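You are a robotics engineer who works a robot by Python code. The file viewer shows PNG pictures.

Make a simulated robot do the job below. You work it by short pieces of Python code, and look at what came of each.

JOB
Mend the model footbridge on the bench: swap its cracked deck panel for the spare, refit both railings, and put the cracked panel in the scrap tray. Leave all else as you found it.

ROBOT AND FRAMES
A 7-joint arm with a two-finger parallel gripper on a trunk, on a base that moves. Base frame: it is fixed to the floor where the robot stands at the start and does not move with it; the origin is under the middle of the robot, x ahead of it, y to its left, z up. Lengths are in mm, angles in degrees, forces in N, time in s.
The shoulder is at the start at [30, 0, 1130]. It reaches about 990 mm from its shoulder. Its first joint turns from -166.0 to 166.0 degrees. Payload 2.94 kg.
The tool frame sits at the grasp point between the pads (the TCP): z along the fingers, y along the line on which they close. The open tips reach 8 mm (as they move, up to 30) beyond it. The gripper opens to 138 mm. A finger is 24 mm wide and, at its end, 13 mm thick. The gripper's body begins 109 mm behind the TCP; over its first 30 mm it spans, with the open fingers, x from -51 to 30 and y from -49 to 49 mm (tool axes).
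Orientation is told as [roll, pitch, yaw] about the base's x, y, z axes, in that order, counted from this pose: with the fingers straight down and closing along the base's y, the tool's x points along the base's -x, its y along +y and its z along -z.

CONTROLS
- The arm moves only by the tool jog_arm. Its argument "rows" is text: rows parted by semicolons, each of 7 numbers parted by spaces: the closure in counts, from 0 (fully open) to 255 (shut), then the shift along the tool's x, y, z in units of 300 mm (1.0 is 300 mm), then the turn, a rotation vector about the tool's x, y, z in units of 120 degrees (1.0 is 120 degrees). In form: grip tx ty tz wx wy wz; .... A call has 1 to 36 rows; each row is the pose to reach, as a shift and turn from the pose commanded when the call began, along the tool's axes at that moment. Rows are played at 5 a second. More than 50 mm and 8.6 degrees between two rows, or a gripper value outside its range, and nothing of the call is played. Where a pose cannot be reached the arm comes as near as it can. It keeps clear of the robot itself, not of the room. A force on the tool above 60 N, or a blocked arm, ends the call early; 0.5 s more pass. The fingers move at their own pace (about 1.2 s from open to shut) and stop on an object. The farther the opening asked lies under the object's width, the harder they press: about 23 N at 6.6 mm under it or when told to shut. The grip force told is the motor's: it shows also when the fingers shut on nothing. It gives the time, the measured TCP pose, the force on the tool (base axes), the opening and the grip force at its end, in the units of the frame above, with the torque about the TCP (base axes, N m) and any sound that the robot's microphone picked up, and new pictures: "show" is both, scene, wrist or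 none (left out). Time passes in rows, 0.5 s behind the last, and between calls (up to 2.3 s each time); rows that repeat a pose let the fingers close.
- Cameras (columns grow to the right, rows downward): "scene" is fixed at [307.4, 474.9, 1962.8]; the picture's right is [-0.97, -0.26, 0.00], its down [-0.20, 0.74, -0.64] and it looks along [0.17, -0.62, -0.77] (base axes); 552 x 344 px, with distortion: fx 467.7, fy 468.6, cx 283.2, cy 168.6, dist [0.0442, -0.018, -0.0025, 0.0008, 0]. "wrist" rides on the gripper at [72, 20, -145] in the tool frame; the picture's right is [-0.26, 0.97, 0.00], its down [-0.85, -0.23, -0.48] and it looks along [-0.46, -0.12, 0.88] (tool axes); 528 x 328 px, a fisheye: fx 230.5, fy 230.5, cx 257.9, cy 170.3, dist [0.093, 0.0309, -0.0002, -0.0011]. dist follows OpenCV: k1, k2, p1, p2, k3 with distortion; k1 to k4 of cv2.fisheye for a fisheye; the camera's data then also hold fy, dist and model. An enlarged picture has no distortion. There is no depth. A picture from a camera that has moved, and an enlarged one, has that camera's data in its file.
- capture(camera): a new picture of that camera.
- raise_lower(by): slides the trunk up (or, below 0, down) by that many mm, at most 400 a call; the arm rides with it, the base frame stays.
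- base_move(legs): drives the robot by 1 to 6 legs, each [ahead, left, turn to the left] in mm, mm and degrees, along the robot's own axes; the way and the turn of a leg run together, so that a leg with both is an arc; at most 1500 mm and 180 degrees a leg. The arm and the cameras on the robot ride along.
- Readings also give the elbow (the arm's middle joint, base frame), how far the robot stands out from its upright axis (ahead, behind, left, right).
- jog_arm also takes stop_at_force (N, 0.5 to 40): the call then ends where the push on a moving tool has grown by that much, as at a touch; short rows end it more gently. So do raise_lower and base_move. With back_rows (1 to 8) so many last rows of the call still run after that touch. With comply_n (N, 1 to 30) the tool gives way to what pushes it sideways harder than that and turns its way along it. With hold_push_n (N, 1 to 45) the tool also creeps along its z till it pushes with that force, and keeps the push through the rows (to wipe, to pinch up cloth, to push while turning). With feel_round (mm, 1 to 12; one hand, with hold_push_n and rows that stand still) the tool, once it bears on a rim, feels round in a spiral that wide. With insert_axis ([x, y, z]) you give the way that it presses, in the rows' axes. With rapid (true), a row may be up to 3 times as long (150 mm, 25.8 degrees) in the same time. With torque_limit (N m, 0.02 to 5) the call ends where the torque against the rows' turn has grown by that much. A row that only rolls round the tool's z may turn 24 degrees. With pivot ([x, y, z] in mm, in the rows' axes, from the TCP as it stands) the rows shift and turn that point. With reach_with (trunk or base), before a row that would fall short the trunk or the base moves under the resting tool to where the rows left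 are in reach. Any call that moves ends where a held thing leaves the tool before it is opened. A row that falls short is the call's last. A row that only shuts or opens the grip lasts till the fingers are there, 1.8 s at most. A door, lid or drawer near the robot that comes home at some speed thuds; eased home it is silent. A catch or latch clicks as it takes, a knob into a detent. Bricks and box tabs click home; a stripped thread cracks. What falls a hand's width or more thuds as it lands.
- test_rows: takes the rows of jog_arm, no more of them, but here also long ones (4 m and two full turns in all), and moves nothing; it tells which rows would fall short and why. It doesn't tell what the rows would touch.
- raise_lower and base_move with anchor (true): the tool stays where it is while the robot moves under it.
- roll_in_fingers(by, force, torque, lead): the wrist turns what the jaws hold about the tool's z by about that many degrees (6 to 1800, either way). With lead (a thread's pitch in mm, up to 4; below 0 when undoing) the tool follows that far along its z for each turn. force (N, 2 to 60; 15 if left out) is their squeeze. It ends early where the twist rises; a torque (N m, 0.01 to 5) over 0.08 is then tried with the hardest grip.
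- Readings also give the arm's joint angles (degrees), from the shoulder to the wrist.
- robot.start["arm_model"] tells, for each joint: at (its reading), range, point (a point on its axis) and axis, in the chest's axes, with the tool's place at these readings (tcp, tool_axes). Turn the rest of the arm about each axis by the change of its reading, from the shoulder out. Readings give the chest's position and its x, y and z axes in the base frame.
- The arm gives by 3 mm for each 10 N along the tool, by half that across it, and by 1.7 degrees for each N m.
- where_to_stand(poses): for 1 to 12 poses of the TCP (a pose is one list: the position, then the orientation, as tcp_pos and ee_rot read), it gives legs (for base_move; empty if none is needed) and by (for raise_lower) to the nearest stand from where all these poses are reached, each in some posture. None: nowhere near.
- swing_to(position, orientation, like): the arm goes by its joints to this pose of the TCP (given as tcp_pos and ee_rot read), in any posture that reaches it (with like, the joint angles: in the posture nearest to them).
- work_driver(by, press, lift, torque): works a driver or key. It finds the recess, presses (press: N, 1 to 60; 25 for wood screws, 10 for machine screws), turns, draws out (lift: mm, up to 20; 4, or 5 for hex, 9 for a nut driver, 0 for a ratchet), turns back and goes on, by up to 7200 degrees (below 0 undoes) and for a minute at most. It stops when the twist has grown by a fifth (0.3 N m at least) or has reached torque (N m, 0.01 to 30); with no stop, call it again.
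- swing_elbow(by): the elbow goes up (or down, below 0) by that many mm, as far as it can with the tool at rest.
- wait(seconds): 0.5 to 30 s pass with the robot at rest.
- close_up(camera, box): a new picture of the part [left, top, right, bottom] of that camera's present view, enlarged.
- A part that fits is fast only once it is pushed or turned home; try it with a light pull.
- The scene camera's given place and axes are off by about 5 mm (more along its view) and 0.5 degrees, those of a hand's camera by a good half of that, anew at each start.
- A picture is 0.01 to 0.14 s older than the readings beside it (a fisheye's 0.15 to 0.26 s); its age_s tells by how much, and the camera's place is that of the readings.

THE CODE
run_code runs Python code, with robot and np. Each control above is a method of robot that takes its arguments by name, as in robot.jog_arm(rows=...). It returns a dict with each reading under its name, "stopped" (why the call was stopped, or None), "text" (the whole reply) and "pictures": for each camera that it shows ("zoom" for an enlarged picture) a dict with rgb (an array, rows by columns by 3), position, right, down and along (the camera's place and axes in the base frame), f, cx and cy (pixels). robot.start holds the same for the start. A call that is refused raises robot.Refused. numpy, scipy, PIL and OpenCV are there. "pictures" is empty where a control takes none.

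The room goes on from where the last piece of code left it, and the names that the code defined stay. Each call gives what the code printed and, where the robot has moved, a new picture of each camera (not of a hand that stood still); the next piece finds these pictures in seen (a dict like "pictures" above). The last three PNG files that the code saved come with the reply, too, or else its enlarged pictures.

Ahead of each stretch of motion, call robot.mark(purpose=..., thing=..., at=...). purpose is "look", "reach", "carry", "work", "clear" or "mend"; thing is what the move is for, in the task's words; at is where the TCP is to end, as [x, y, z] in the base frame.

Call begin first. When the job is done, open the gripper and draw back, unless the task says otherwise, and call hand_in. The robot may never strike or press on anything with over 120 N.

Request:
begin()

```text
The code runs in /workdir/runs/start0.
time: 0.0
tcp_pos: [375.6, 149.4, 1055.6]
ee_rot: [0.0, 0.0, 0.0]
ft_force: [-0.6, 0.3, 0.3]
moment: [-0.02, 0.0, 0.04]
gripper_width: 138.1
grip_force: 0.0
joint angles: [-20.6, 4.6, 3.0, 117.6, -0.3, 57.8, 23.7]
elbow: [87.3, 24.5, 1486.1]
trunk travel left (down, up): [-350.0, 104.0]
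robot x, y, heading: [0.1, 0.6, 0.3]
stands out: [427.0, 283.0, 283.0, 283.0]
chest position: [0.0, 1.0, 1130.0]
chest axes: [[1.0, 0.0, 0.0], [0.0, 1.0, 0.0], [0.0, 0.0, 1.0]]
at 0 s; pictures: scene, wrist
```

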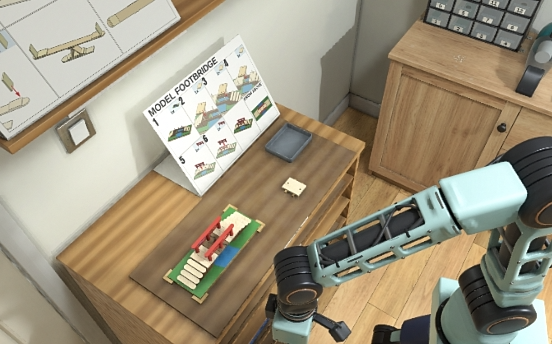

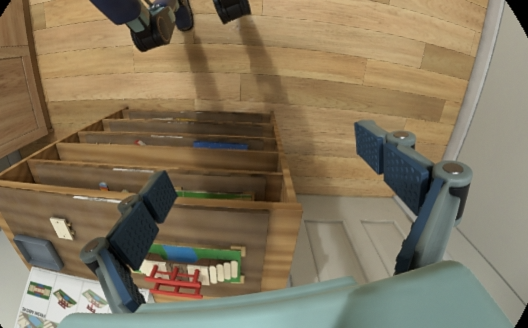

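```python
from PIL import Image
import cv2, json
print(robot.start.keys())
print(robot.start['arm_model'])
for k,v in robot.start['pictures'].items():
    print(k,{a:b for a,b in v.items() if a!='rgb'})
r=robot.close_up(camera='scene',box=[135,30,290,200])
print(r['text'])
r=robot.close_up(camera='scene',box=[155,195,275,310])
r=robot.close_up(camera='scene',box=[255,115,325,205])
```

```text
dict_keys(['stopped', 'text', 'time', 'tcp_pos', 'ee_rot', 'ft_force', 'moment', 'gripper_width', 'grip_force', 'joint angles', 'elbow', 'trunk travel left (down, up)', 'robot x, y, heading', 'stands out', 'chest position', 'chest axes', 'pictures', 'arm_model'])
{'at': [-20.55, 4.6, 2.99, 117.61, -0.28, 57.79, 23.68], 'range': [[-164.0, 164.0], [-84.0, 118.0], [-147.0, 147.0], [2.0, 147.0], [-164.0, 164.0], [-115.0, 115.0], [-172.0, 172.0]], 'point': [[30.0, 0.0, -140.0], [30.0, 0.0, 0.0], [38.1, 3.0, 107.7], [88.3, 23.8, 356.1], [191.9, 69.0, 325.3], [376.3, 149.9, 198.5], [376.3, 149.9, 128.5]], 'axis': [[0.0, 0.0, -1.0], [-0.3511, 0.9363, 0.0], [0.0752, 0.0282, 0.9968], [-0.3993, 0.9168, 0.0042], [0.7748, 0.3399, -0.533], [-0.4017, 0.9158, 0.0001], [0.0, 0.0001, -1.0]], 'slides': [False, False, False, False, False, False, False], 'tcp': [376.3, 150.0, -73.5], 'tool_axes': [[-1.0, -0.0001, 0.0], [-0.0001, 1.0, 0.0001], [0.0, 0.0001, -1.0]]}
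scene {'position': array([ 307.4,  474.9, 1962.8]), 'right': array([-0.9659, -0.2588,  0.    ]), 'down': array([-0.1981,  0.7395, -0.6434]), 'along': array([ 0.1665, -0.6215, -0.7655]), 'f': 467.7, 'cx': 283.2, 'cy': 168.6, 'fy': 468.6, 'dist': array([ 0.0442, -0.018 , -0.0025,  0.0008,  0.    ]), 'model': 'radial', 'age_s': 0.05}
wrist {'position': array([ 303.7,  169.8, 1201.3]), 'right': array([2.630e-01, 9.648e-01, 8.000e-04]), 'down': array([ 0.8486, -0.2317,  0.4757]), 'along': array([ 0.4591, -0.1244, -0.8796]), 'f': 230.5, 'cx': 257.9, 'cy': 170.3, 'fy': 230.5, 'dist': array([ 0.093 ,  0.0309, -0.0002, -0.0011]), 'model': 'fisheye', 'age_s': 0.183}
2.05 times; it has an f, cx and cy of its own
at 0 s; pictures: 002_zoom.png, 003_zoom.png, 004_zoom.png
```

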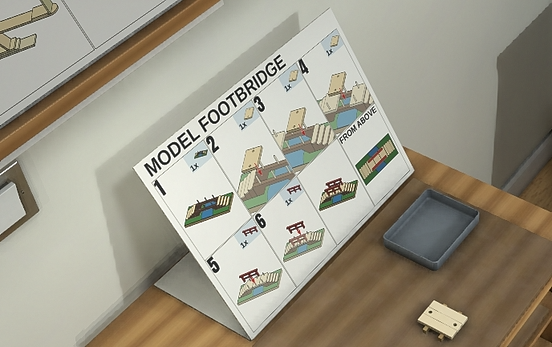

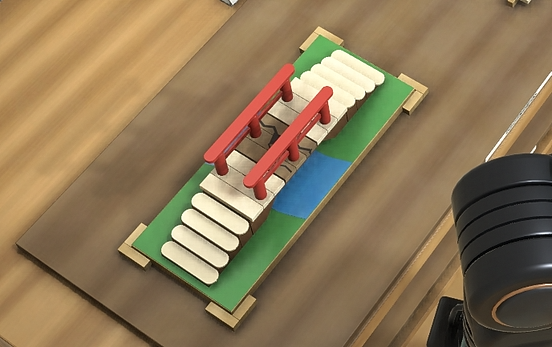

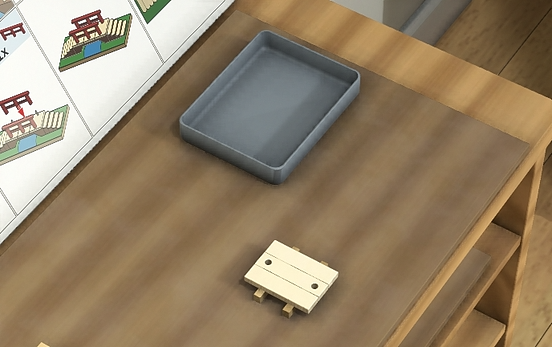

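```python
def cu(cam,box,name=None,scale=2):
    r=robot.close_up(camera=cam,box=box)
    p=r['pictures']['zoom']
    if name:
        im=Image.fromarray(p['rgb']); im=im.resize((im.width*scale,im.height*scale),Image.LANCZOS); im.save(name)
    return p
z1=cu('scene',[160,85,250,141],'a.png')
z2=cu('scene',[200,50,290,106],'b.png')
z3=cu('scene',[175,120,265,190],'c.png')
print({a:b for a,b in z1.items() if a!='rgb'})
```

```text
{'position': array([ 307.4,  474.9, 1962.8]), 'right': array([-0.9659, -0.2588,  0.    ]), 'down': array([-0.1981,  0.7395, -0.6434]), 'along': array([ 0.1665, -0.6215, -0.7655]), 'f': 2876.6, 'cx': 755.5, 'cy': 513.2, 'age_s': 0.05}
at 0 s; pictures: a.png, b.png, c.png
```

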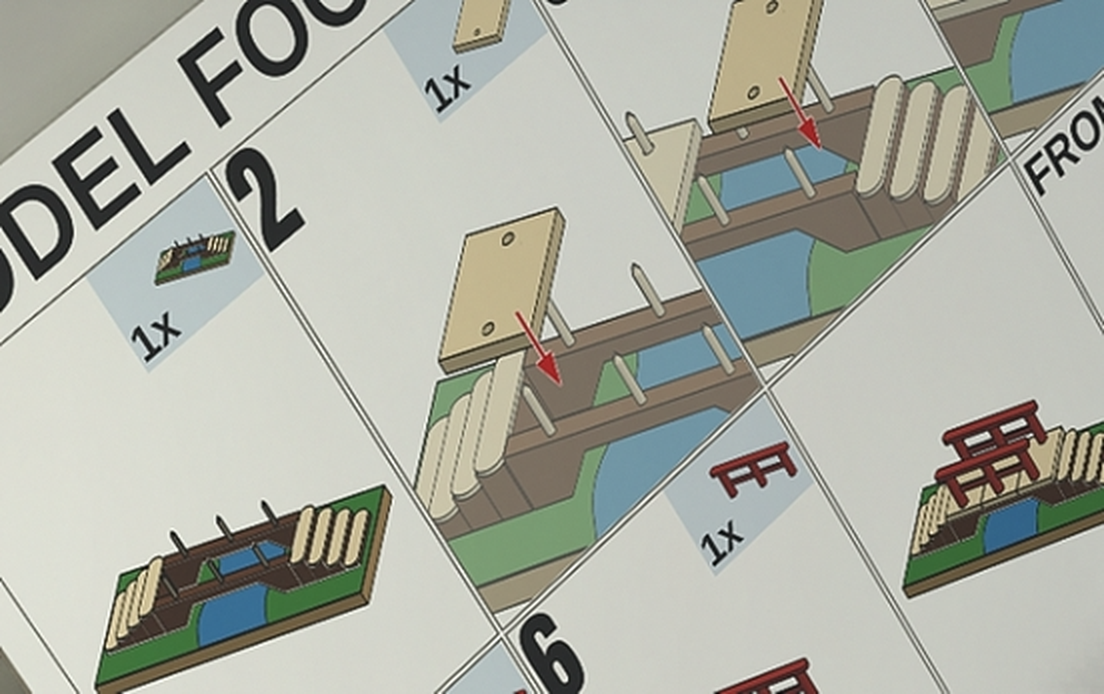

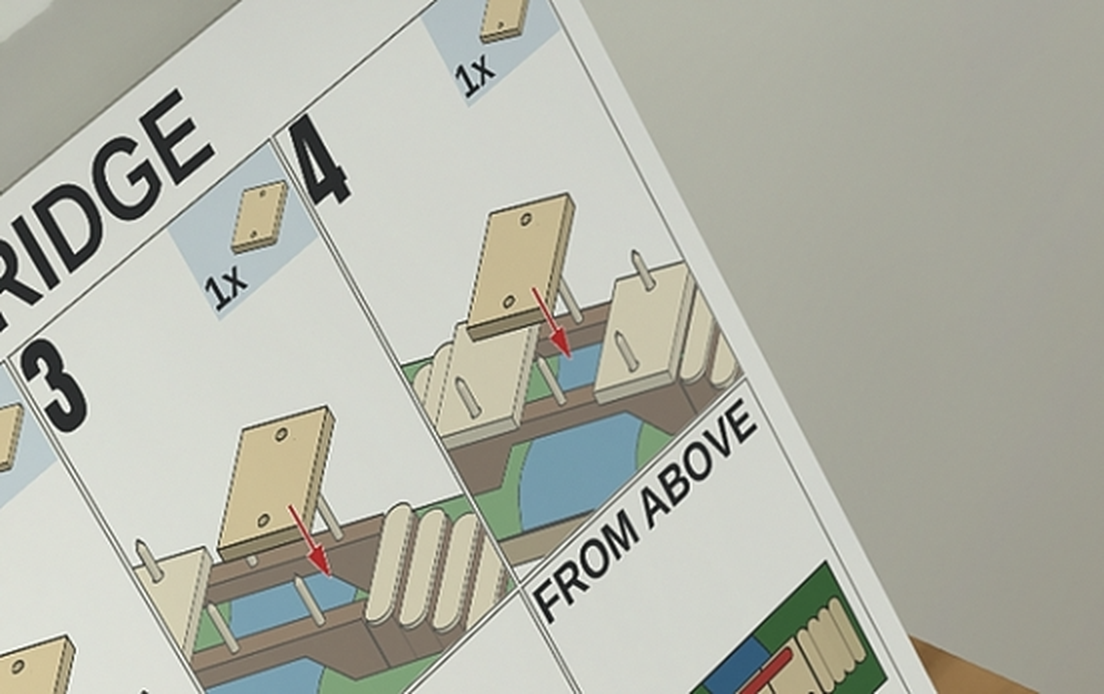

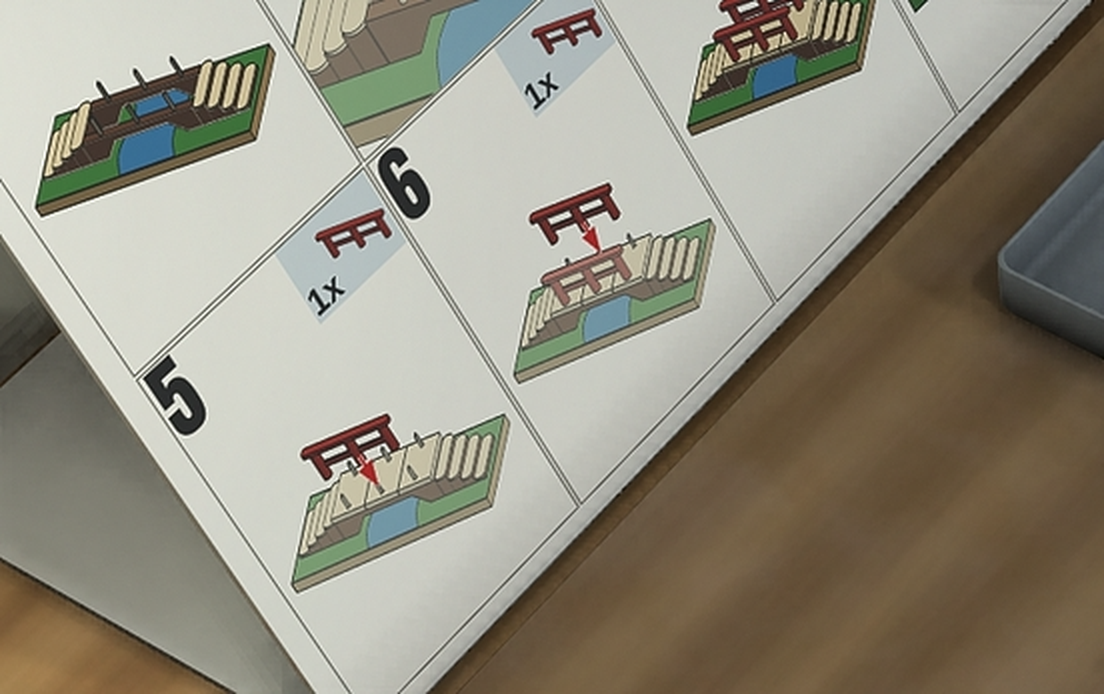

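```python
zb=cu('scene',[175,210,255,275],'a.png')
zs=cu('scene',[270,170,320,202],'b.png')
zw=cu('wrist',[120,235,260,315],'c.png')
for z in (zb,zs,zw): print({a:b for a,b in z.items() if a!='rgb'}, z['rgb'].shape)
```

```text
{'position': array([ 307.4,  474.9, 1962.8]), 'right': array([-0.9659, -0.2588,  0.    ]), 'down': array([-0.1981,  0.7395, -0.6434]), 'along': array([ 0.1665, -0.6215, -0.7655]), 'f': 2500.4, 'cx': 640.0, 'cy': -221.0, 'age_s': 0.05} (347, 552, 3)
{'position': array([ 307.4,  474.9, 1962.8]), 'right': array([-0.9659, -0.2588,  0.    ]), 'down': array([-0.1981,  0.7395, -0.6434]), 'along': array([ 0.1665, -0.6215, -0.7655]), 'f': 5071.3, 'cx': 147.9, 'cy': -15.2, 'age_s': 0.05} (347, 552, 3)
{'position': array([ 303.7,  169.8, 1201.3]), 'right': array([2.630e-01, 9.648e-01, 8.000e-04]), 'down': array([ 0.8486, -0.2317,  0.4757]), 'along': array([ 0.4591, -0.1244, -0.8796]), 'f': 721.7, 'cx': 520.6, 'cy': -112.6, 'age_s': 0.183} (528, 528, 3)
at 0 s; pictures: a.png, b.png, c.png
```

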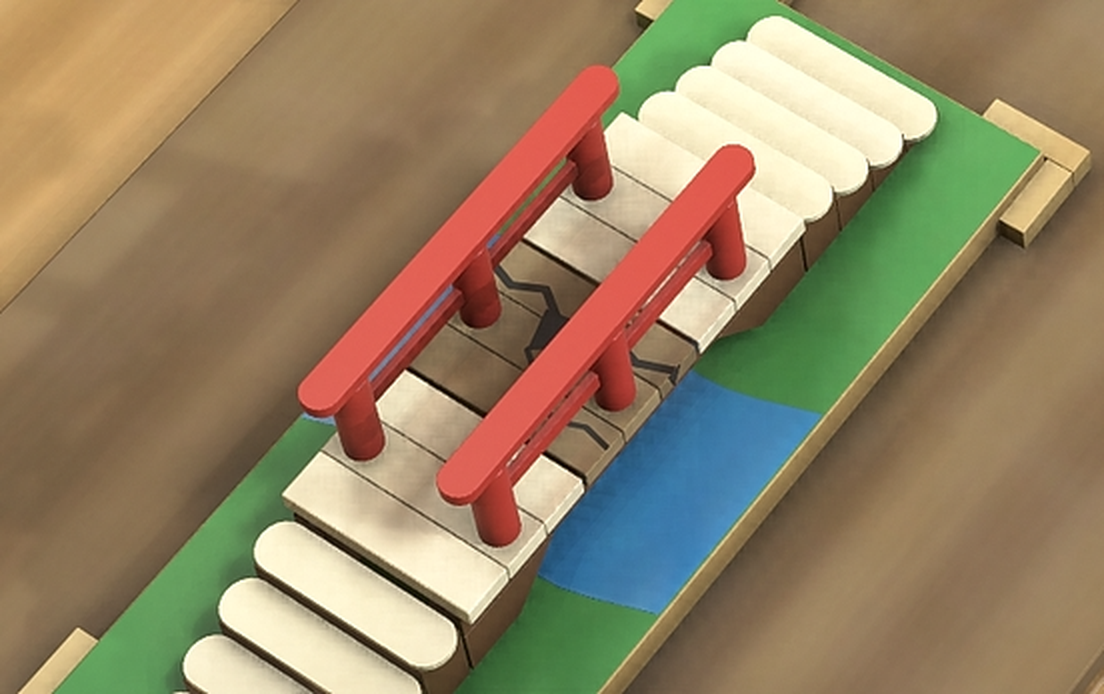

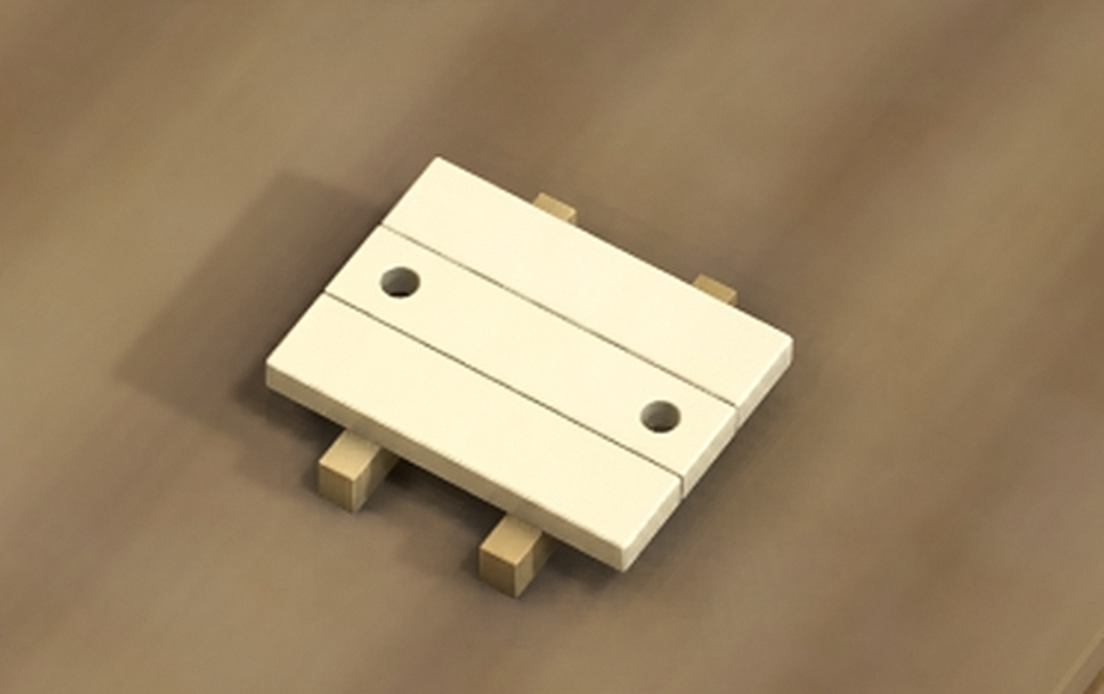

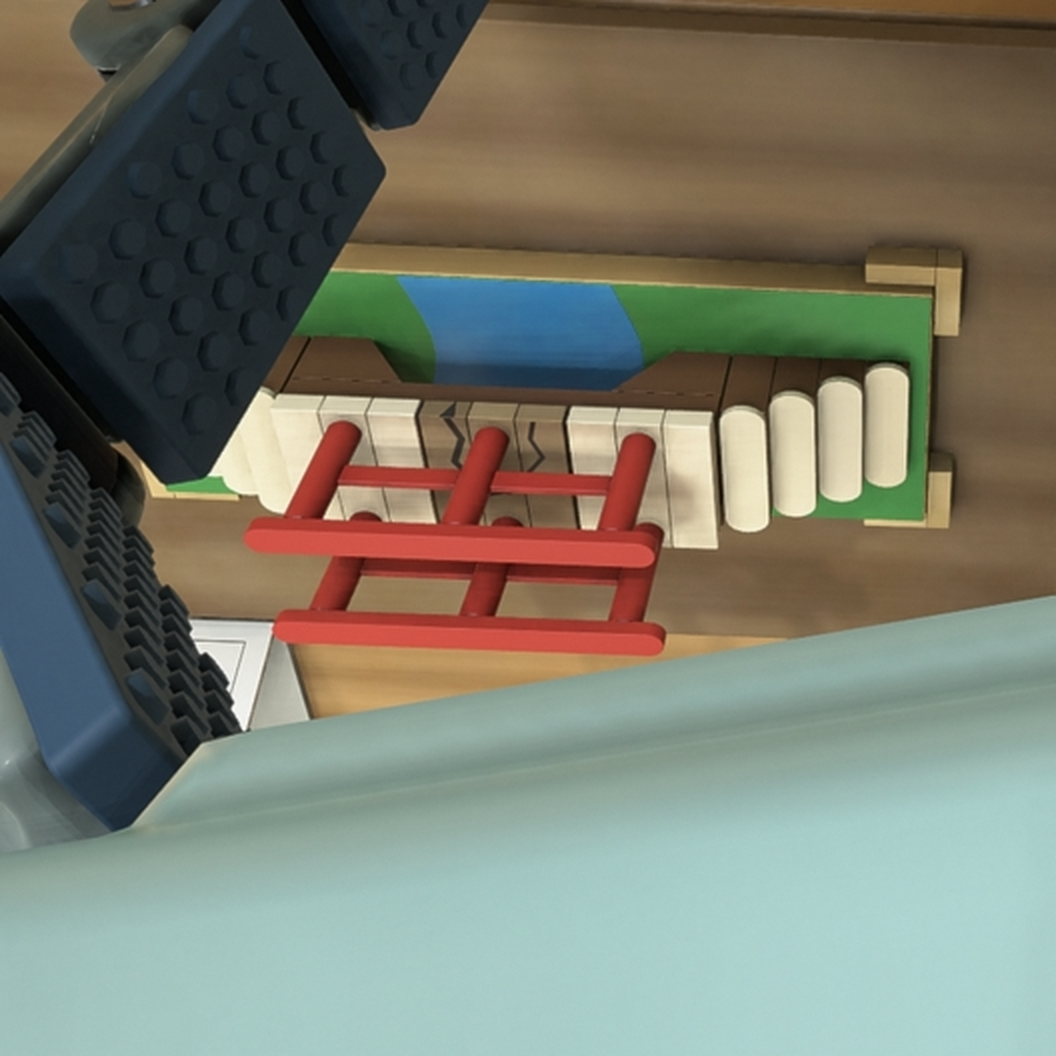

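```python
from scipy.spatial.transform import Rotation as Rot
np.set_printoptions(precision=2,suppress=True)
def ray(p,uv,s=1):
    u=(uv[0]+.5)/s-.5; v=(uv[1]+.5)/s-.5
    x=(u-p['cx'])/p['f']; y=(v-p['cy'])/p.get('fy',p['f'])
    if 'dist' in p:
        pt=np.array([[[u,v]]],float); K=np.array([[p['f'],0,p['cx']],[0,p['fy'],p['cy']],[0,0,1]])
        if p['model']=='fisheye': x,y=cv2.fisheye.undistortPoints(pt,K,np.array(p['dist'],float))[0,0]
        else: x,y=cv2.undistortPoints(pt,K,np.array(p['dist'],float))[0,0]
    d=np.array(p['along'])+x*np.array(p['right'])+y*np.array(p['down'])
    return np.array(p['position'],float),d/np.linalg.norm(d)
def tri(*rays):
    A=np.zeros((3,3));b=np.zeros(3)
    for o,d in rays:
        M=np.eye(3)-np.outer(d,d);A+=M;b+=M@o
    X=np.linalg.solve(A,b)
    return X,[round(float(np.linalg.norm(np.cross(X-o,d))),2) for o,d in rays]
def onz(p,uv,z,s=1):
    o,d=ray(p,uv,s); return o+d*(z-o[2])/d[2]
def proj(p,X,s=1):
    X=np.atleast_2d(np.array(X,float))-np.array(p['position'])
    c=np.stack([X@np.array(p['right']),X@np.array(p['down']),X@np.array(p['along'])],1)
    if 'dist' in p:
        K=np.array([[p['f'],0,p['cx']],[0,p['fy'],p['cy']],[0,0,1]])
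        if p['model']=='fisheye': uv=cv2.fisheye.projectPoints(c[None],np.zeros(3),np.zeros(3),K,np.array(p['dist'],float))[0][0]
        else: uv=cv2.projectPoints(c,np.zeros(3),np.zeros(3),K,np.array(p['dist'],float))[0][:,0]
    else: uv=c[:,:2]/c[:,2:]*p['f']+[p['cx'],p['cy']]
    return (uv+.5)*s-.5
for n,a,b in [('deck near +y',(471,609),(713,412)),('deck far +y',(283,497),(718,547)),('deck near -y',(805,228),(271,405)),
  ('near rail +y',(459,480),(640,553)),('near rail -y',(735,160),(262,540)),('far rail +y',(320,394),(650,641)),('far rail -y',(600,82),(290,630)),
  ('crack near +y',(585,479),(568,407)),('crack near -y',(697,343),(421,402))]:
    print(n,*tri(ray(zb,a,2),ray(zw,b,2)))
zw2=cu('wrist',[10,200,100,290],'c.png')
zw3=cu('wrist',[180,185,320,300],'b.png')
zs3=cu('scene',[120,235,240,340],'a.png')
```

```text
deck near +y [634.65 -20.06 914.48] [1.06, 1.06]
deck far +y [685.61 -35.02 920.99] [2.92, 2.92]
deck near -y [ 589.72 -135.12  922.49] [1.9, 1.9]
near rail +y [636.03 -31.97 955.23] [2.16, 2.16]
near rail -y [ 603.06 -128.58  956.21] [1.25, 1.25]
far rail +y [675.37 -45.37 954.5 ] [2.38, 2.38]
far rail -y [ 641.92 -141.72  955.97] [1.46, 1.46]
crack near +y [620.3  -59.22 915.46] [1.57, 1.57]
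crack near -y [ 606.98 -100.61  915.52] [0.99, 0.99]
at 0 s; pictures: c.png, b.png, a.png
```

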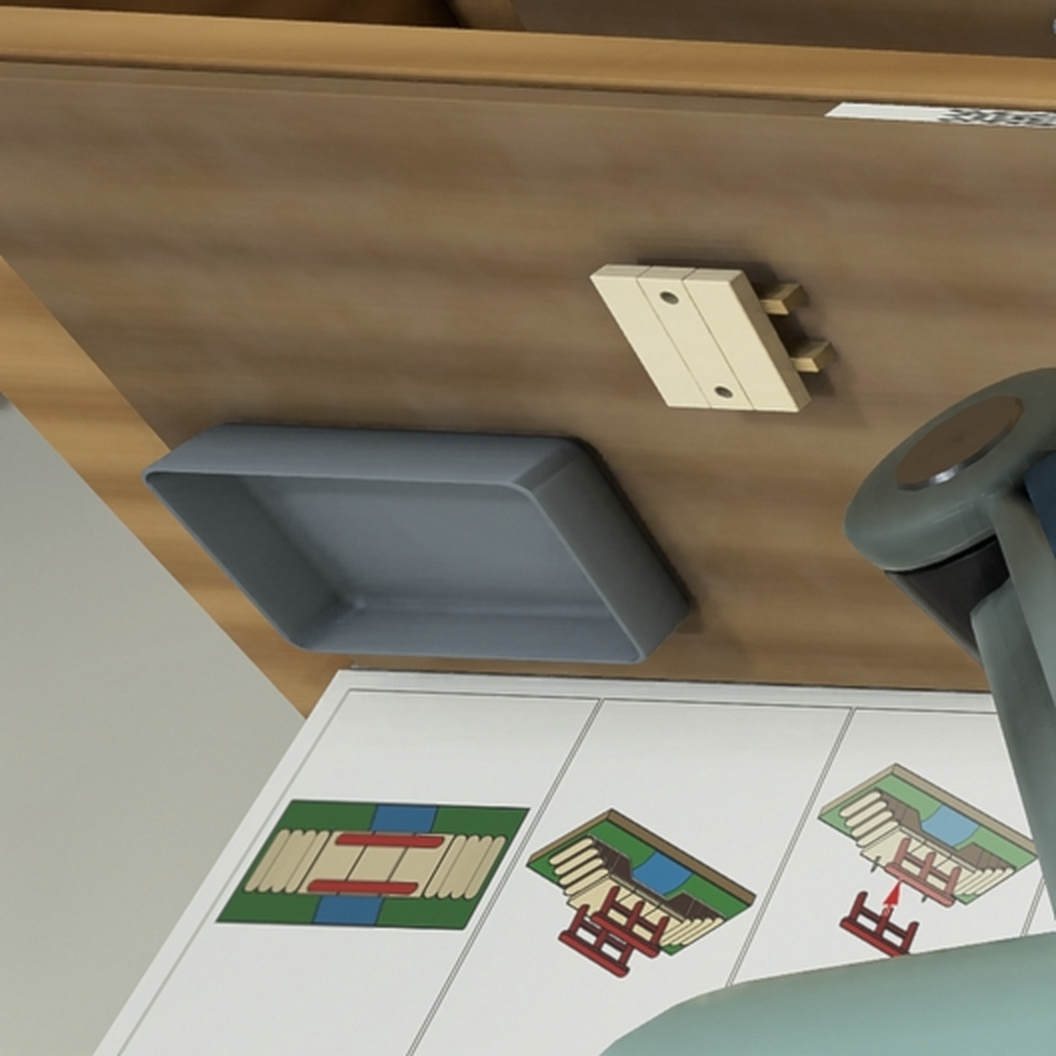

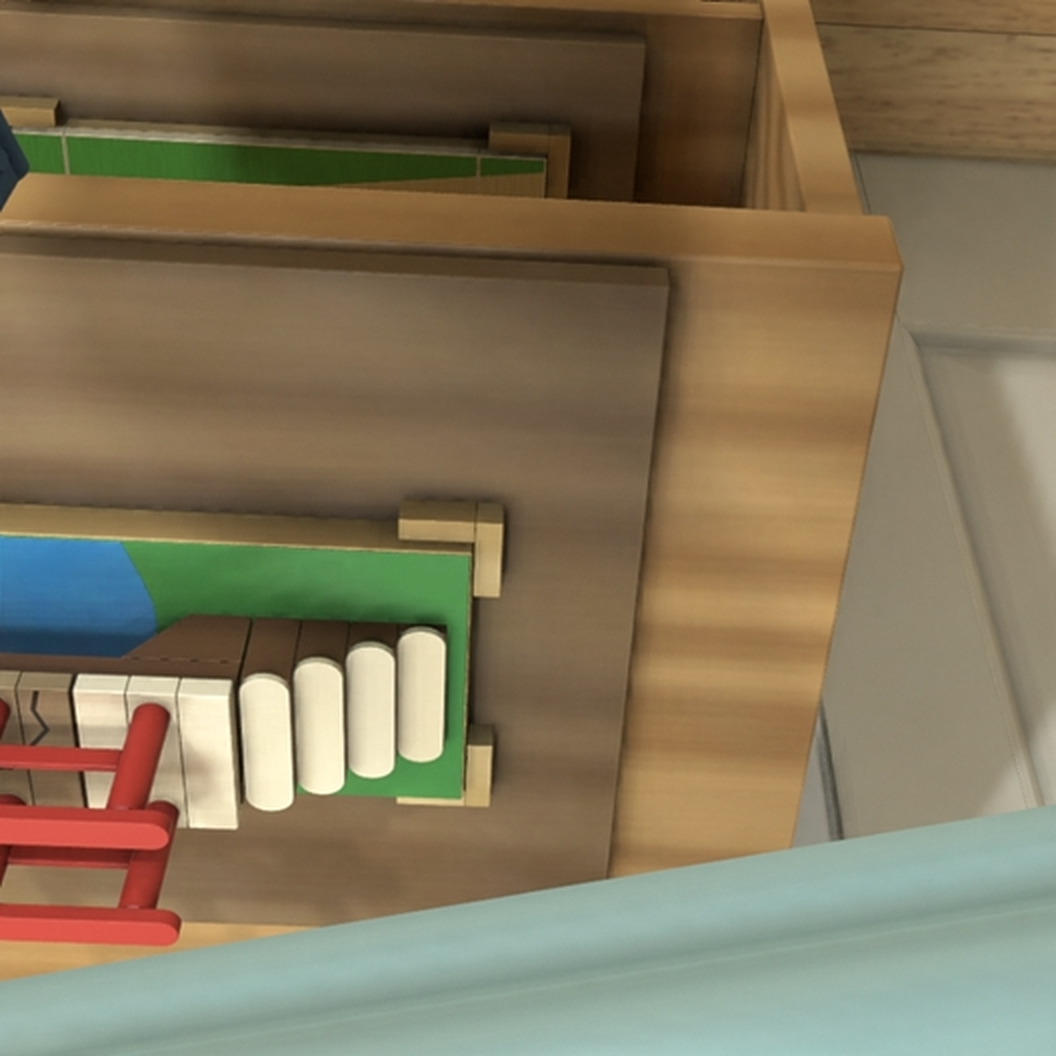

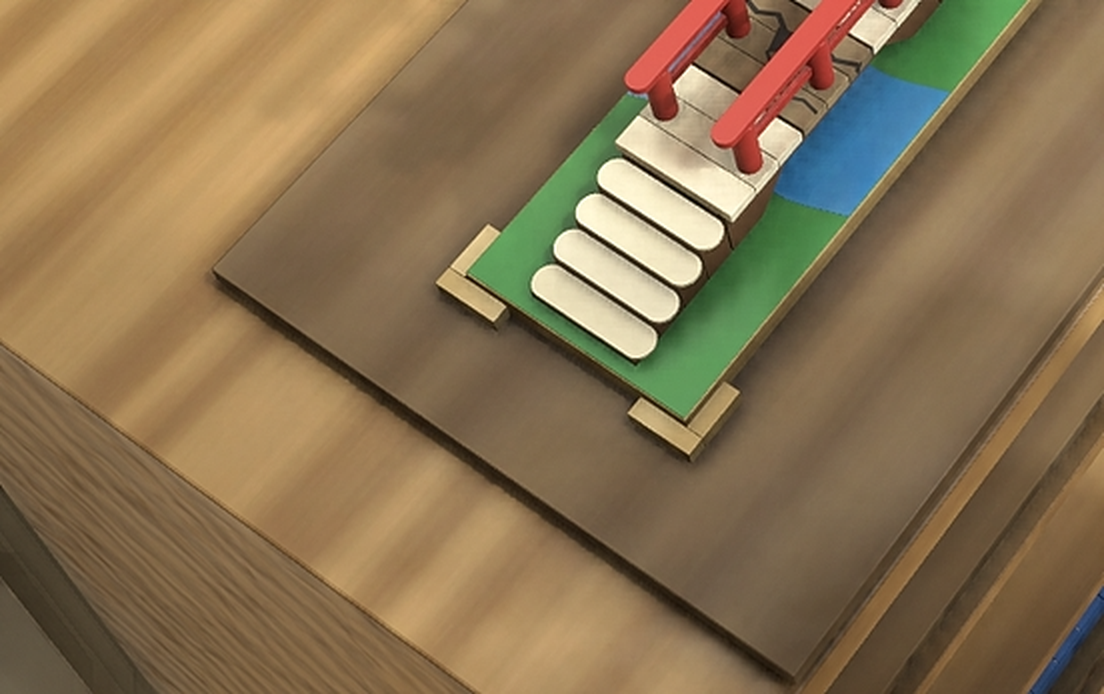

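```python
for n,pa,a,pb,b in [('spare hole near',zs,(660,416),zw2,(668,297)),('spare hole far',zs,(400,282),zw2,(723,391)),
 ('spare near -y',zs,(793,339),zw2,(590,277)),('spare far -y',zs,(438,157),zw2,(668,405)),('spare far +y',zs,(266,360),zw2,(797,411)),('spare near +y',zs,(622,548),zw2,(729,282)),
 ('mat corner',zs3,(793,675),zw3,(668,285)),('green near',zs3,(685,419),zw3,(470,555)),('green far',zs3,(467,274),zw3,(462,798))]:
    print(n,*tri(ray(pa,a,2),ray(pb,b,2)))
zt=cu('scene',[255,115,325,170],'a.png')
zr=cu('scene',[190,215,240,265],'b.png')
zr2=cu('wrist',[140,255,215,305],'c.png')
```

```text
spare hole near [ 473.85 -331.24  892.84] [0.52, 0.52]
spare hole far [ 512.67 -344.22  893.04] [0.25, 0.25]
spare near -y [ 460.14 -348.05  893.09] [0.99, 0.99]
spare far -y [ 513.24 -366.43  892.99] [0.36, 0.36]
spare far +y [ 526.35 -326.29  893.75] [0.13, 0.13]
spare near +y [ 473.62 -308.66  892.77] [0.64, 0.64]
mat corner [562.53 123.23 876.43] [3.35, 3.35]
green near [628.97  49.72 891.53] [3.16, 3.16]
green far [729.85  16.14 891.54] [3.61, 3.61]
at 0 s; pictures: a.png, b.png, c.png
```

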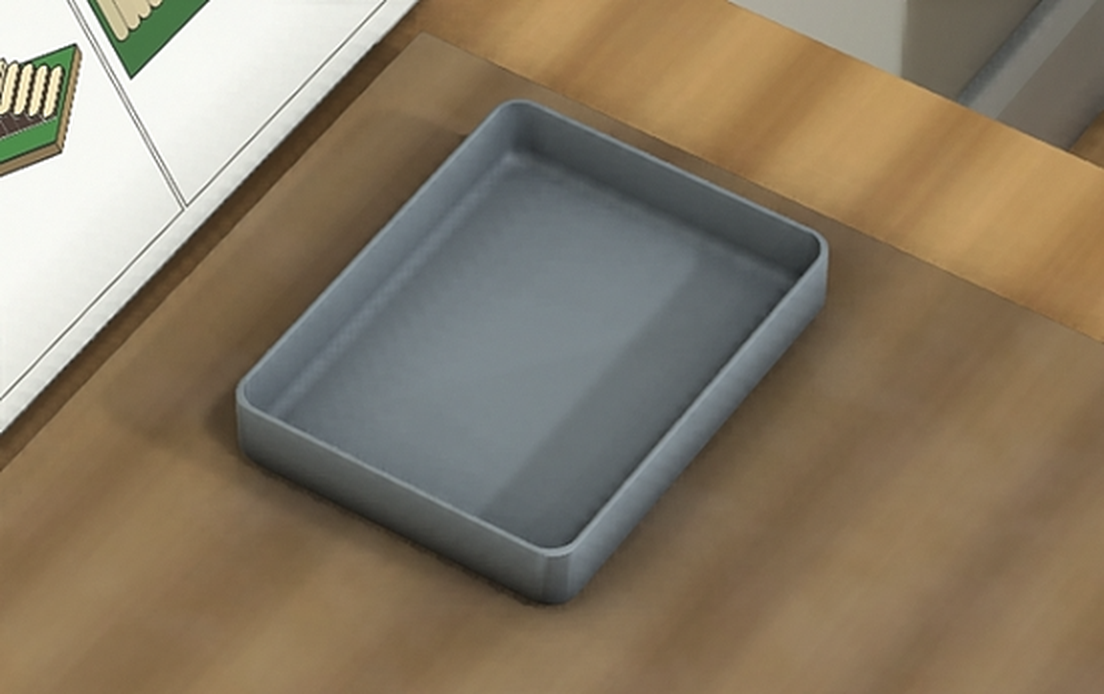

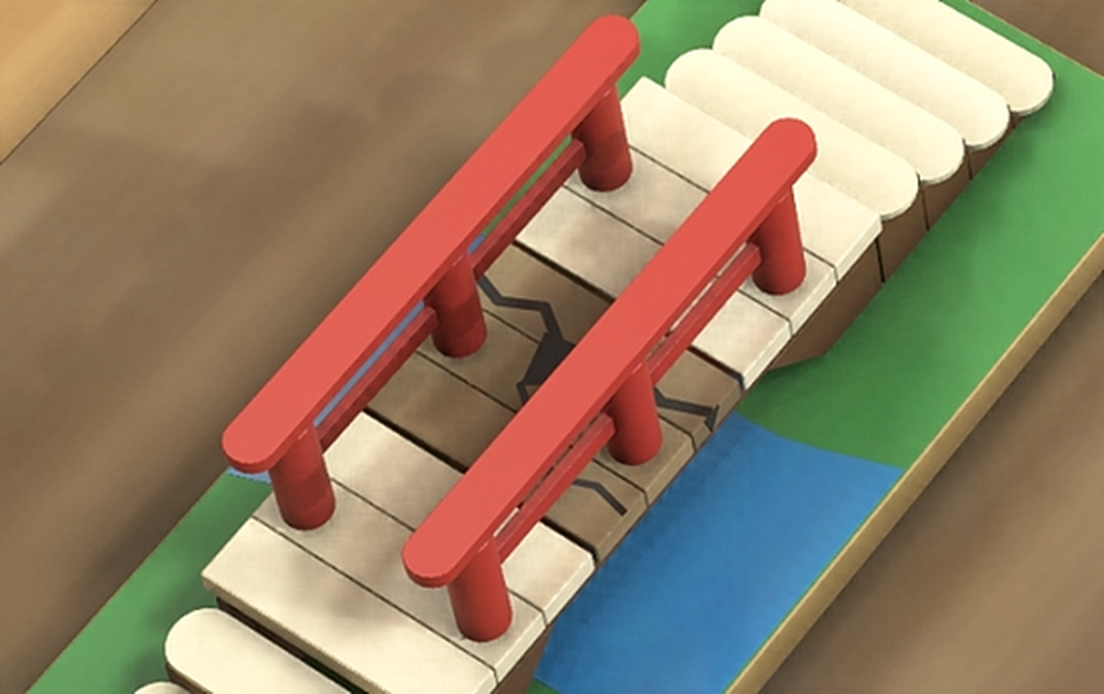

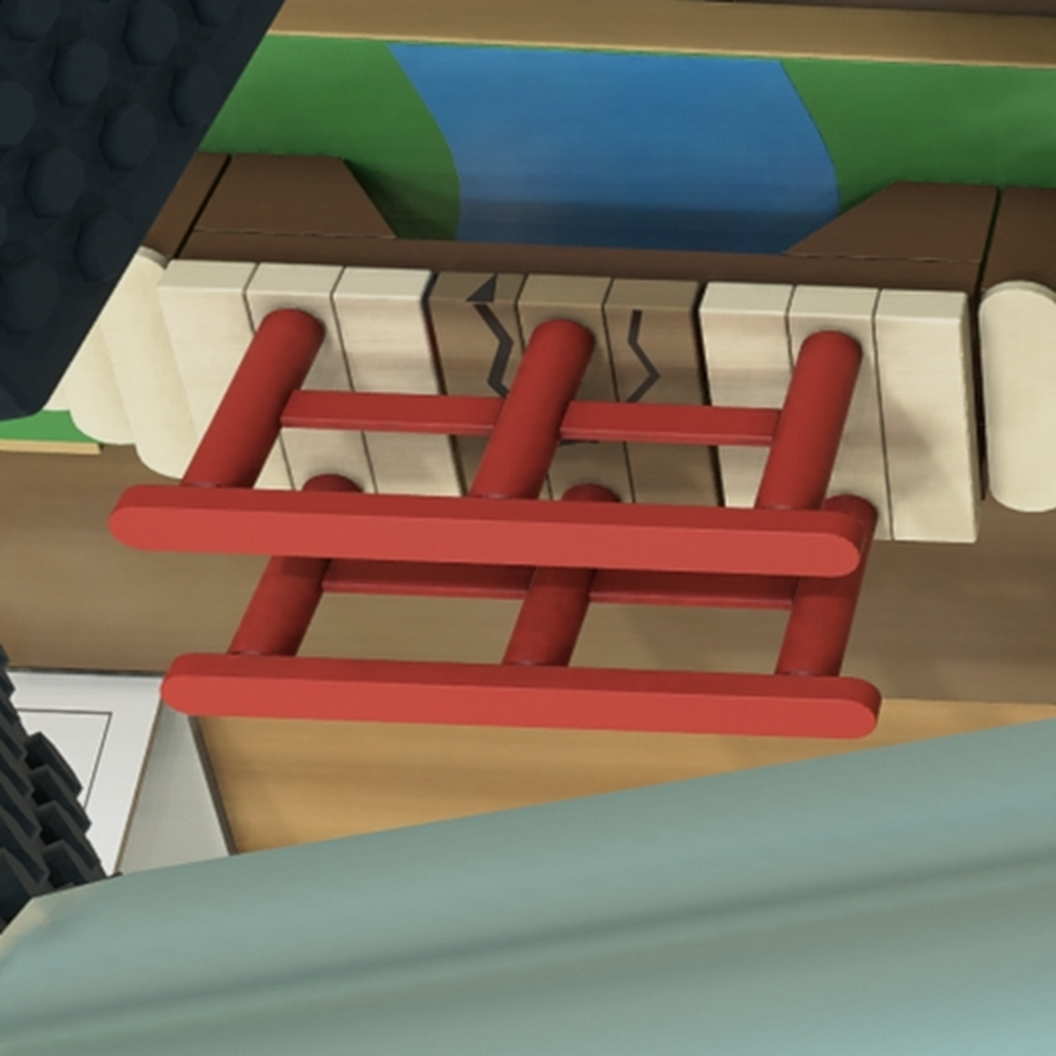

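```python
YB=-18.8
cB=np.array([np.cos(np.radians(YB)),np.sin(np.radians(YB)),0]); aB=np.array([-cB[1],cB[0],0]); Z=np.array([0,0,1.])
def toB(X): X=np.array(X,float); return np.stack([X@cB,X@aB,X@Z],-1)
def frB(c,a,z): return c*cB+a*aB+z*Z
for n,pa,a,pb,b in [('tray near +y',zt,(560,551),zw2,(525,487)),('tray near -y',zt,(825,240),zw2,(146,475)),('tray far +y',zt,(239,400),zw2,(640,660)),('tray far -y',zt,(513,101),zw2,(300,650))]:
    X,e=tri(ray(pa,a,2),ray(pb,b,2)); print(n,X,toB(X),e)
print('mat far left',toB(onz(zs3,(212,272),877,2)),'near left',toB(onz(zs3,(793,675),877,2)))
S0=robot.start['pictures']['scene']
print('sheet bottom',toB(onz(S0,(200,197),870)),toB(onz(S0,(280,115),870)))
for X in [[636.03,-31.97,955.23],[603.06,-128.58,956.21],[675.37,-45.37,954.5],[641.92,-141.72,955.97],[628.97,49.72,891.53],[729.85,16.14,891.54],[473.85,-331.24,892.84],[512.67,-344.22,893.04]]: print(toB(X))
poses=[list(frB(*p))+[0,0,71.2] for p in [(612,123,972),(653,123,1040),(535,123,930),(730,123,930),(576,-161,915),(690,-285,910),(690,-285,990)]]
r=robot.where_to_stand(poses=[[float(v) for v in p] for p in poses]); print(r['text'])
zf=cu('wrist',[330,100,490,290],'a.png')
zg=cu('scene',[250,230,360,344],'b.png')
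```

```text
tray near +y [ 528.13 -431.62  899.08] [ 639.05 -238.39  899.08] [1.07, 1.07]
tray near -y [ 490.18 -549.86  898.44] [ 641.23 -362.55  898.44] [1.29, 1.29]
tray far +y [ 613.68 -456.94  902.58] [ 728.19 -234.8   902.58] [0.76, 0.76]
tray far -y [ 576.67 -574.98  901.41] [ 731.2  -358.46  901.41] [0.35, 0.35]
mat far left [773.41 303.83 877.  ] near left [490.44 300.9  877.  ]
sheet bottom [789.67   9.06 870.  ] [ 788.94 -404.47  870.  ]
[612.4  174.71 955.23]
[612.32  72.63 956.21]
[653.96 174.7  954.5 ]
[653.34  72.71 955.97]
[579.39 249.76 891.53]
[685.71 250.48 891.54]
[ 555.32 -160.86  892.84]
[ 596.25 -160.64  893.04]
legs: [[150.0, -75.0, 0.0]]
by: 0.0
at 0 s; pictures: scene, wrist, a.png, b.png
```

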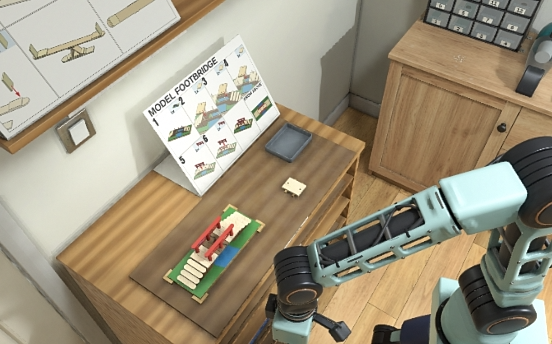

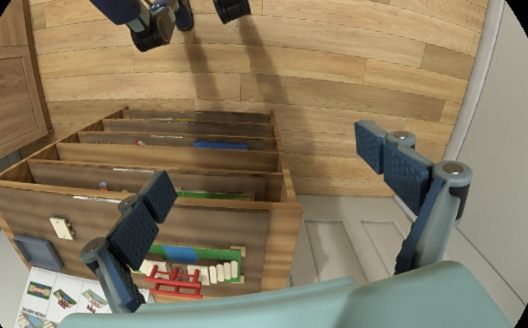

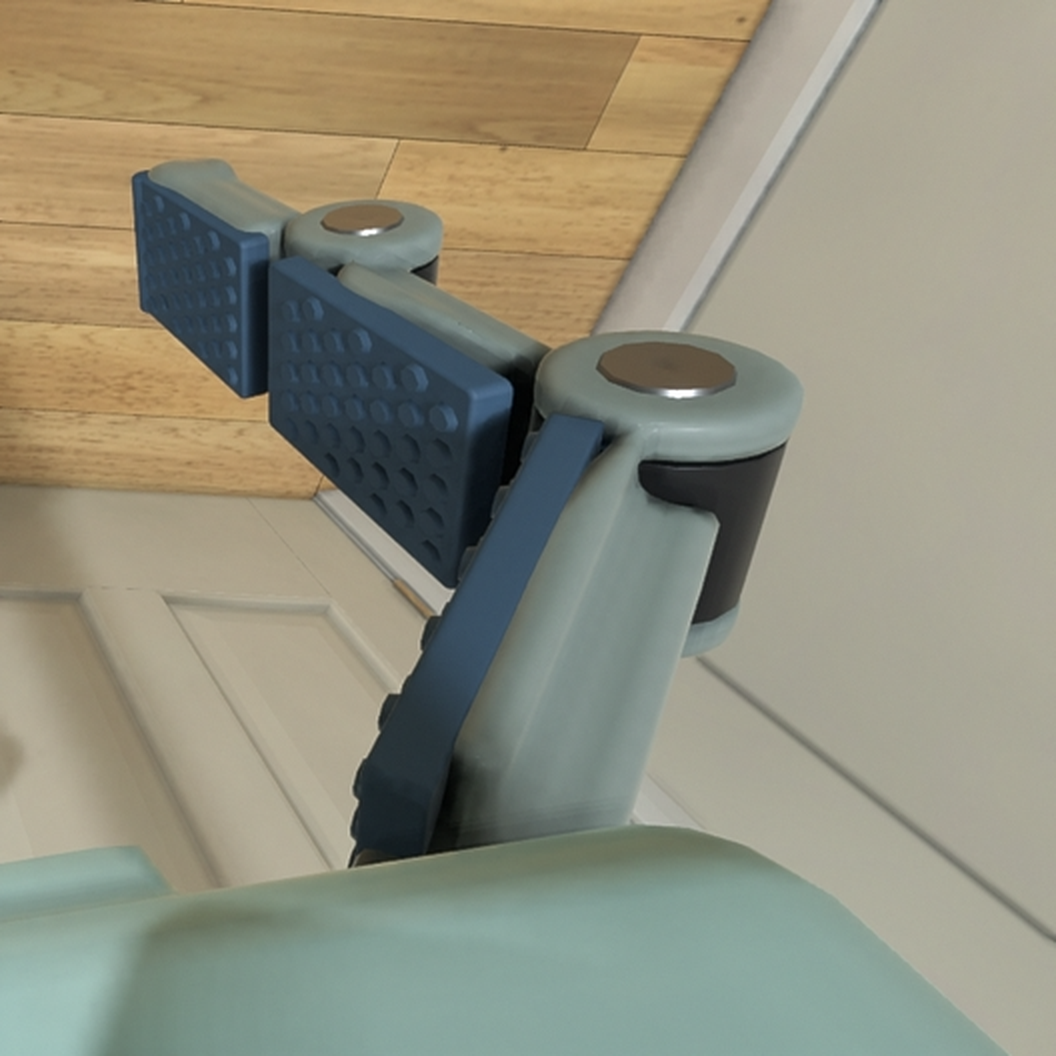

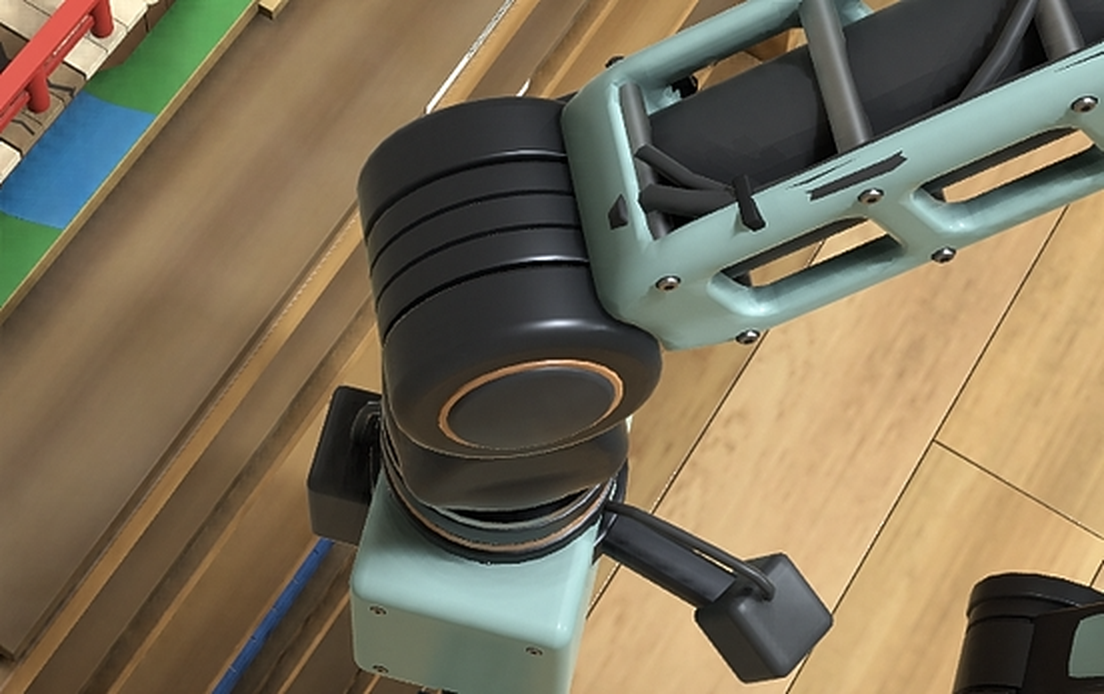

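```python
R0=np.diag([-1.,1,-1])
def Rof(rpy): return Rot.from_euler('xyz',rpy,degrees=True).as_matrix()@R0
def rpyof(R): return Rot.from_matrix(R@R0.T).as_euler('xyz',degrees=True)
def rowstr(p0,Rc,seq):
    out=[]
    for g,p,R in seq:
        t=Rc.T@(p-p0)/300; w=np.degrees(Rot.from_matrix(Rc.T@R).as_rotvec())/120
        out.append('%d '%round(g)+' '.join('%.5f'%v for v in list(t)+list(w)))
    return '; '.join(out)
p0=np.array(robot.start['tcp_pos']);Rc=Rof(robot.start['ee_rot'])
RW=Rof([0,0,71.2])
for sh in [np.array([75,-90,0.]),np.array([95,-90,0.])]:
    seq=[(0,frB(*p)-sh,RW) for p in [(612,123,1020),(612,123,972),(653,123,1020),(535,123,930),(730,123,1000),(730,123,930),(576,-161,990),(576,-161,915),(685,-298,990),(685,-298,905)]]
    print(sh,toB(sh),robot.test_rows(rows=rowstr(p0,Rc,seq))['text'])
print(toB(onz(S0,(420,195),0)),toB(onz(S0,(372,172),0)))
```

```text
[ 75. -90.   0.] [100.   -61.03   0.  ] every row is in reach
[ 95. -90.   0.] [118.94 -54.58   0.  ] every row is in reach
[  362.87 -1069.29     0.  ] [  640.81 -1070.68    -0.  ]
at 0 s; pictures: scene, wrist
```

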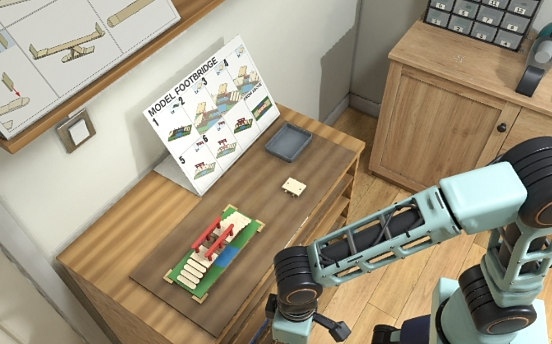

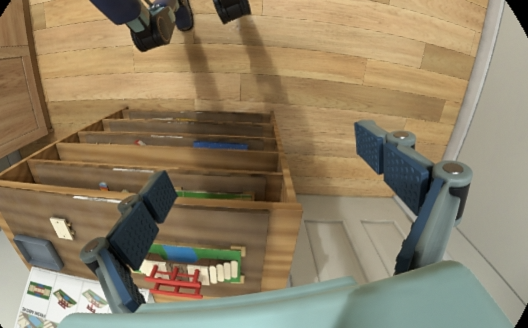

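```python
from scipy.spatial.transform import Slerp
ST={}
def upd(r):
    ST['r']=r; ST['pm']=np.array(r['tcp_pos'],float); ST['Rm']=Rof(r['ee_rot'])
def show(r):
    print('t',r['time'],'B',toB(r['tcp_pos']),'rot',r['ee_rot'],'F(c,a,z)',toB(r['ft_force']),'M',toB(r['moment']),'w',r['gripper_width'],'gf',r['grip_force'],'stopped',r['stopped'])
    for l in r['text'].split('\n'):
        if not l.startswith(('time','tcp_pos','ee_rot','ft_force','moment','gripper_width','grip_force','elbow','robot x','stands out','chest')): print('   ',l)
def path(pts,vmax=40,wmax=7.5,g0=None,blend=0,ease=True):
    """pts: list of (p,R,g) from the commanded pose; rounded corners, eased ends"""
    P=[ST['p']]+[np.array(x[0],float) for x in pts]; Rs=[ST['R']]+[x[1] for x in pts]; G=[ST['g']]+[x[2] for x in pts]
    L=[max(np.linalg.norm(P[i+1]-P[i])/vmax,np.degrees(Rot.from_matrix(Rs[i].T@Rs[i+1]).magnitude())/wmax,1e-3) for i in range(len(pts))]
    s=np.concatenate([[0],np.cumsum(L)]); T=s[-1]
    sl=Slerp(s,Rot.from_matrix(np.array(Rs))); P=np.array(P)
    def pos(u):
        b=min(blend/vmax,u,T-u)
        uu=np.clip(u+np.linspace(-b,b,21),0,T)
        return np.array([np.interp(uu,s,P[:,k]).mean() for k in range(3)])
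    n=int(np.ceil(T+(2 if ease else 0)-1e-6)); n=max(n,1)
    v=np.ones(n)
    if ease and n>=4: v[0]=v[-1]=.3; v[1]=v[-2]=.7
    elif ease and n==3: v[0]=v[-1]=.5
    u=np.clip(np.cumsum(v)/v.sum()*T,0,T)
    return [(np.interp(x,s,G),pos(x),sl(x).as_matrix()) for x in u]
def play(seq,**kw):
    r=robot.jog_arm(rows=rowstr(ST['p'],ST['R'],seq),**kw); upd(r)
    if r['stopped'] is None and not any(k in kw for k in ('comply_n','hold_push_n')):
        ST['g'],ST['p'],ST['R']=seq[-1]
    else:
        ST['p'],ST['R']=ST['pm'].copy(),ST['Rm'].copy(); ST['g']=seq[-1][0]
    show(r); print('    cmd',toB(ST['p']),rpyof(ST['R']),ST['g'])
    return r
def mark(pu,th,at): robot.mark(purpose=pu,thing=th,at=[float(v) for v in at])
H1=frB(612.4,123.7,1022)
mark('reach','near railing',H1)
r=robot.base_move(legs=[[80,-90,0]]); upd(r); print(r['text'])
ST['p']=ST['pm'].copy(); ST['R']=ST['Rm'].copy(); ST['g']=0
wA=robot.capture(camera='wrist')['pictures']['wrist']
zA=cu('wrist',[140,200,280,300],'a.png')
r=play(path([(H1,RW,195)]))
```

```text
time: 1.3
tcp_pos: [457.7, 57.9, 1056.6]
ee_rot: [0.1, 0.1, 0.0]
ft_force: [0.3, -0.5, -0.3]
moment: [0.08, 0.04, 0.02]
gripper_width: 138.1
grip_force: 0.0
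joint angles: [-20.5, 4.6, 3.0, 117.6, -0.2, 57.8, 23.5]
elbow: [167.0, -69.1, 1485.3]
trunk travel left (down, up): [-350.0, 104.0]
robot x, y, heading: [82.8, -92.1, -0.1]
stands out: [428.0, 283.0, 283.0, 283.0]
chest position: [80.4, -91.9, 1129.7]
chest axes: [[1.0, 0.0, -0.0008], [0.0, 1.0, 0.0011], [0.0008, -0.0011, 1.0]]
t 4.1 B [ 610.75  123.62 1021.6 ] rot [0.2, -0.1, 71.0] F(c,a,z) [-0.98  0.09  0.4 ] M [-0.02 -0.04  0.04] w 32.7 gf 0.1 stopped None
    joint angles: [2.5, 25.9, 4.9, 94.2, -2.3, 60.1, -68.0]
    joints allow a turn about the tool's z of: [290.0, -150.0]
    trunk travel left (down, up): [-350.0, 104.0]
    cmd [ 612.4  123.7 1022. ] [ 0.   0.  71.2] 195.0
at 4 s; pictures: scene, wrist, a.png
```

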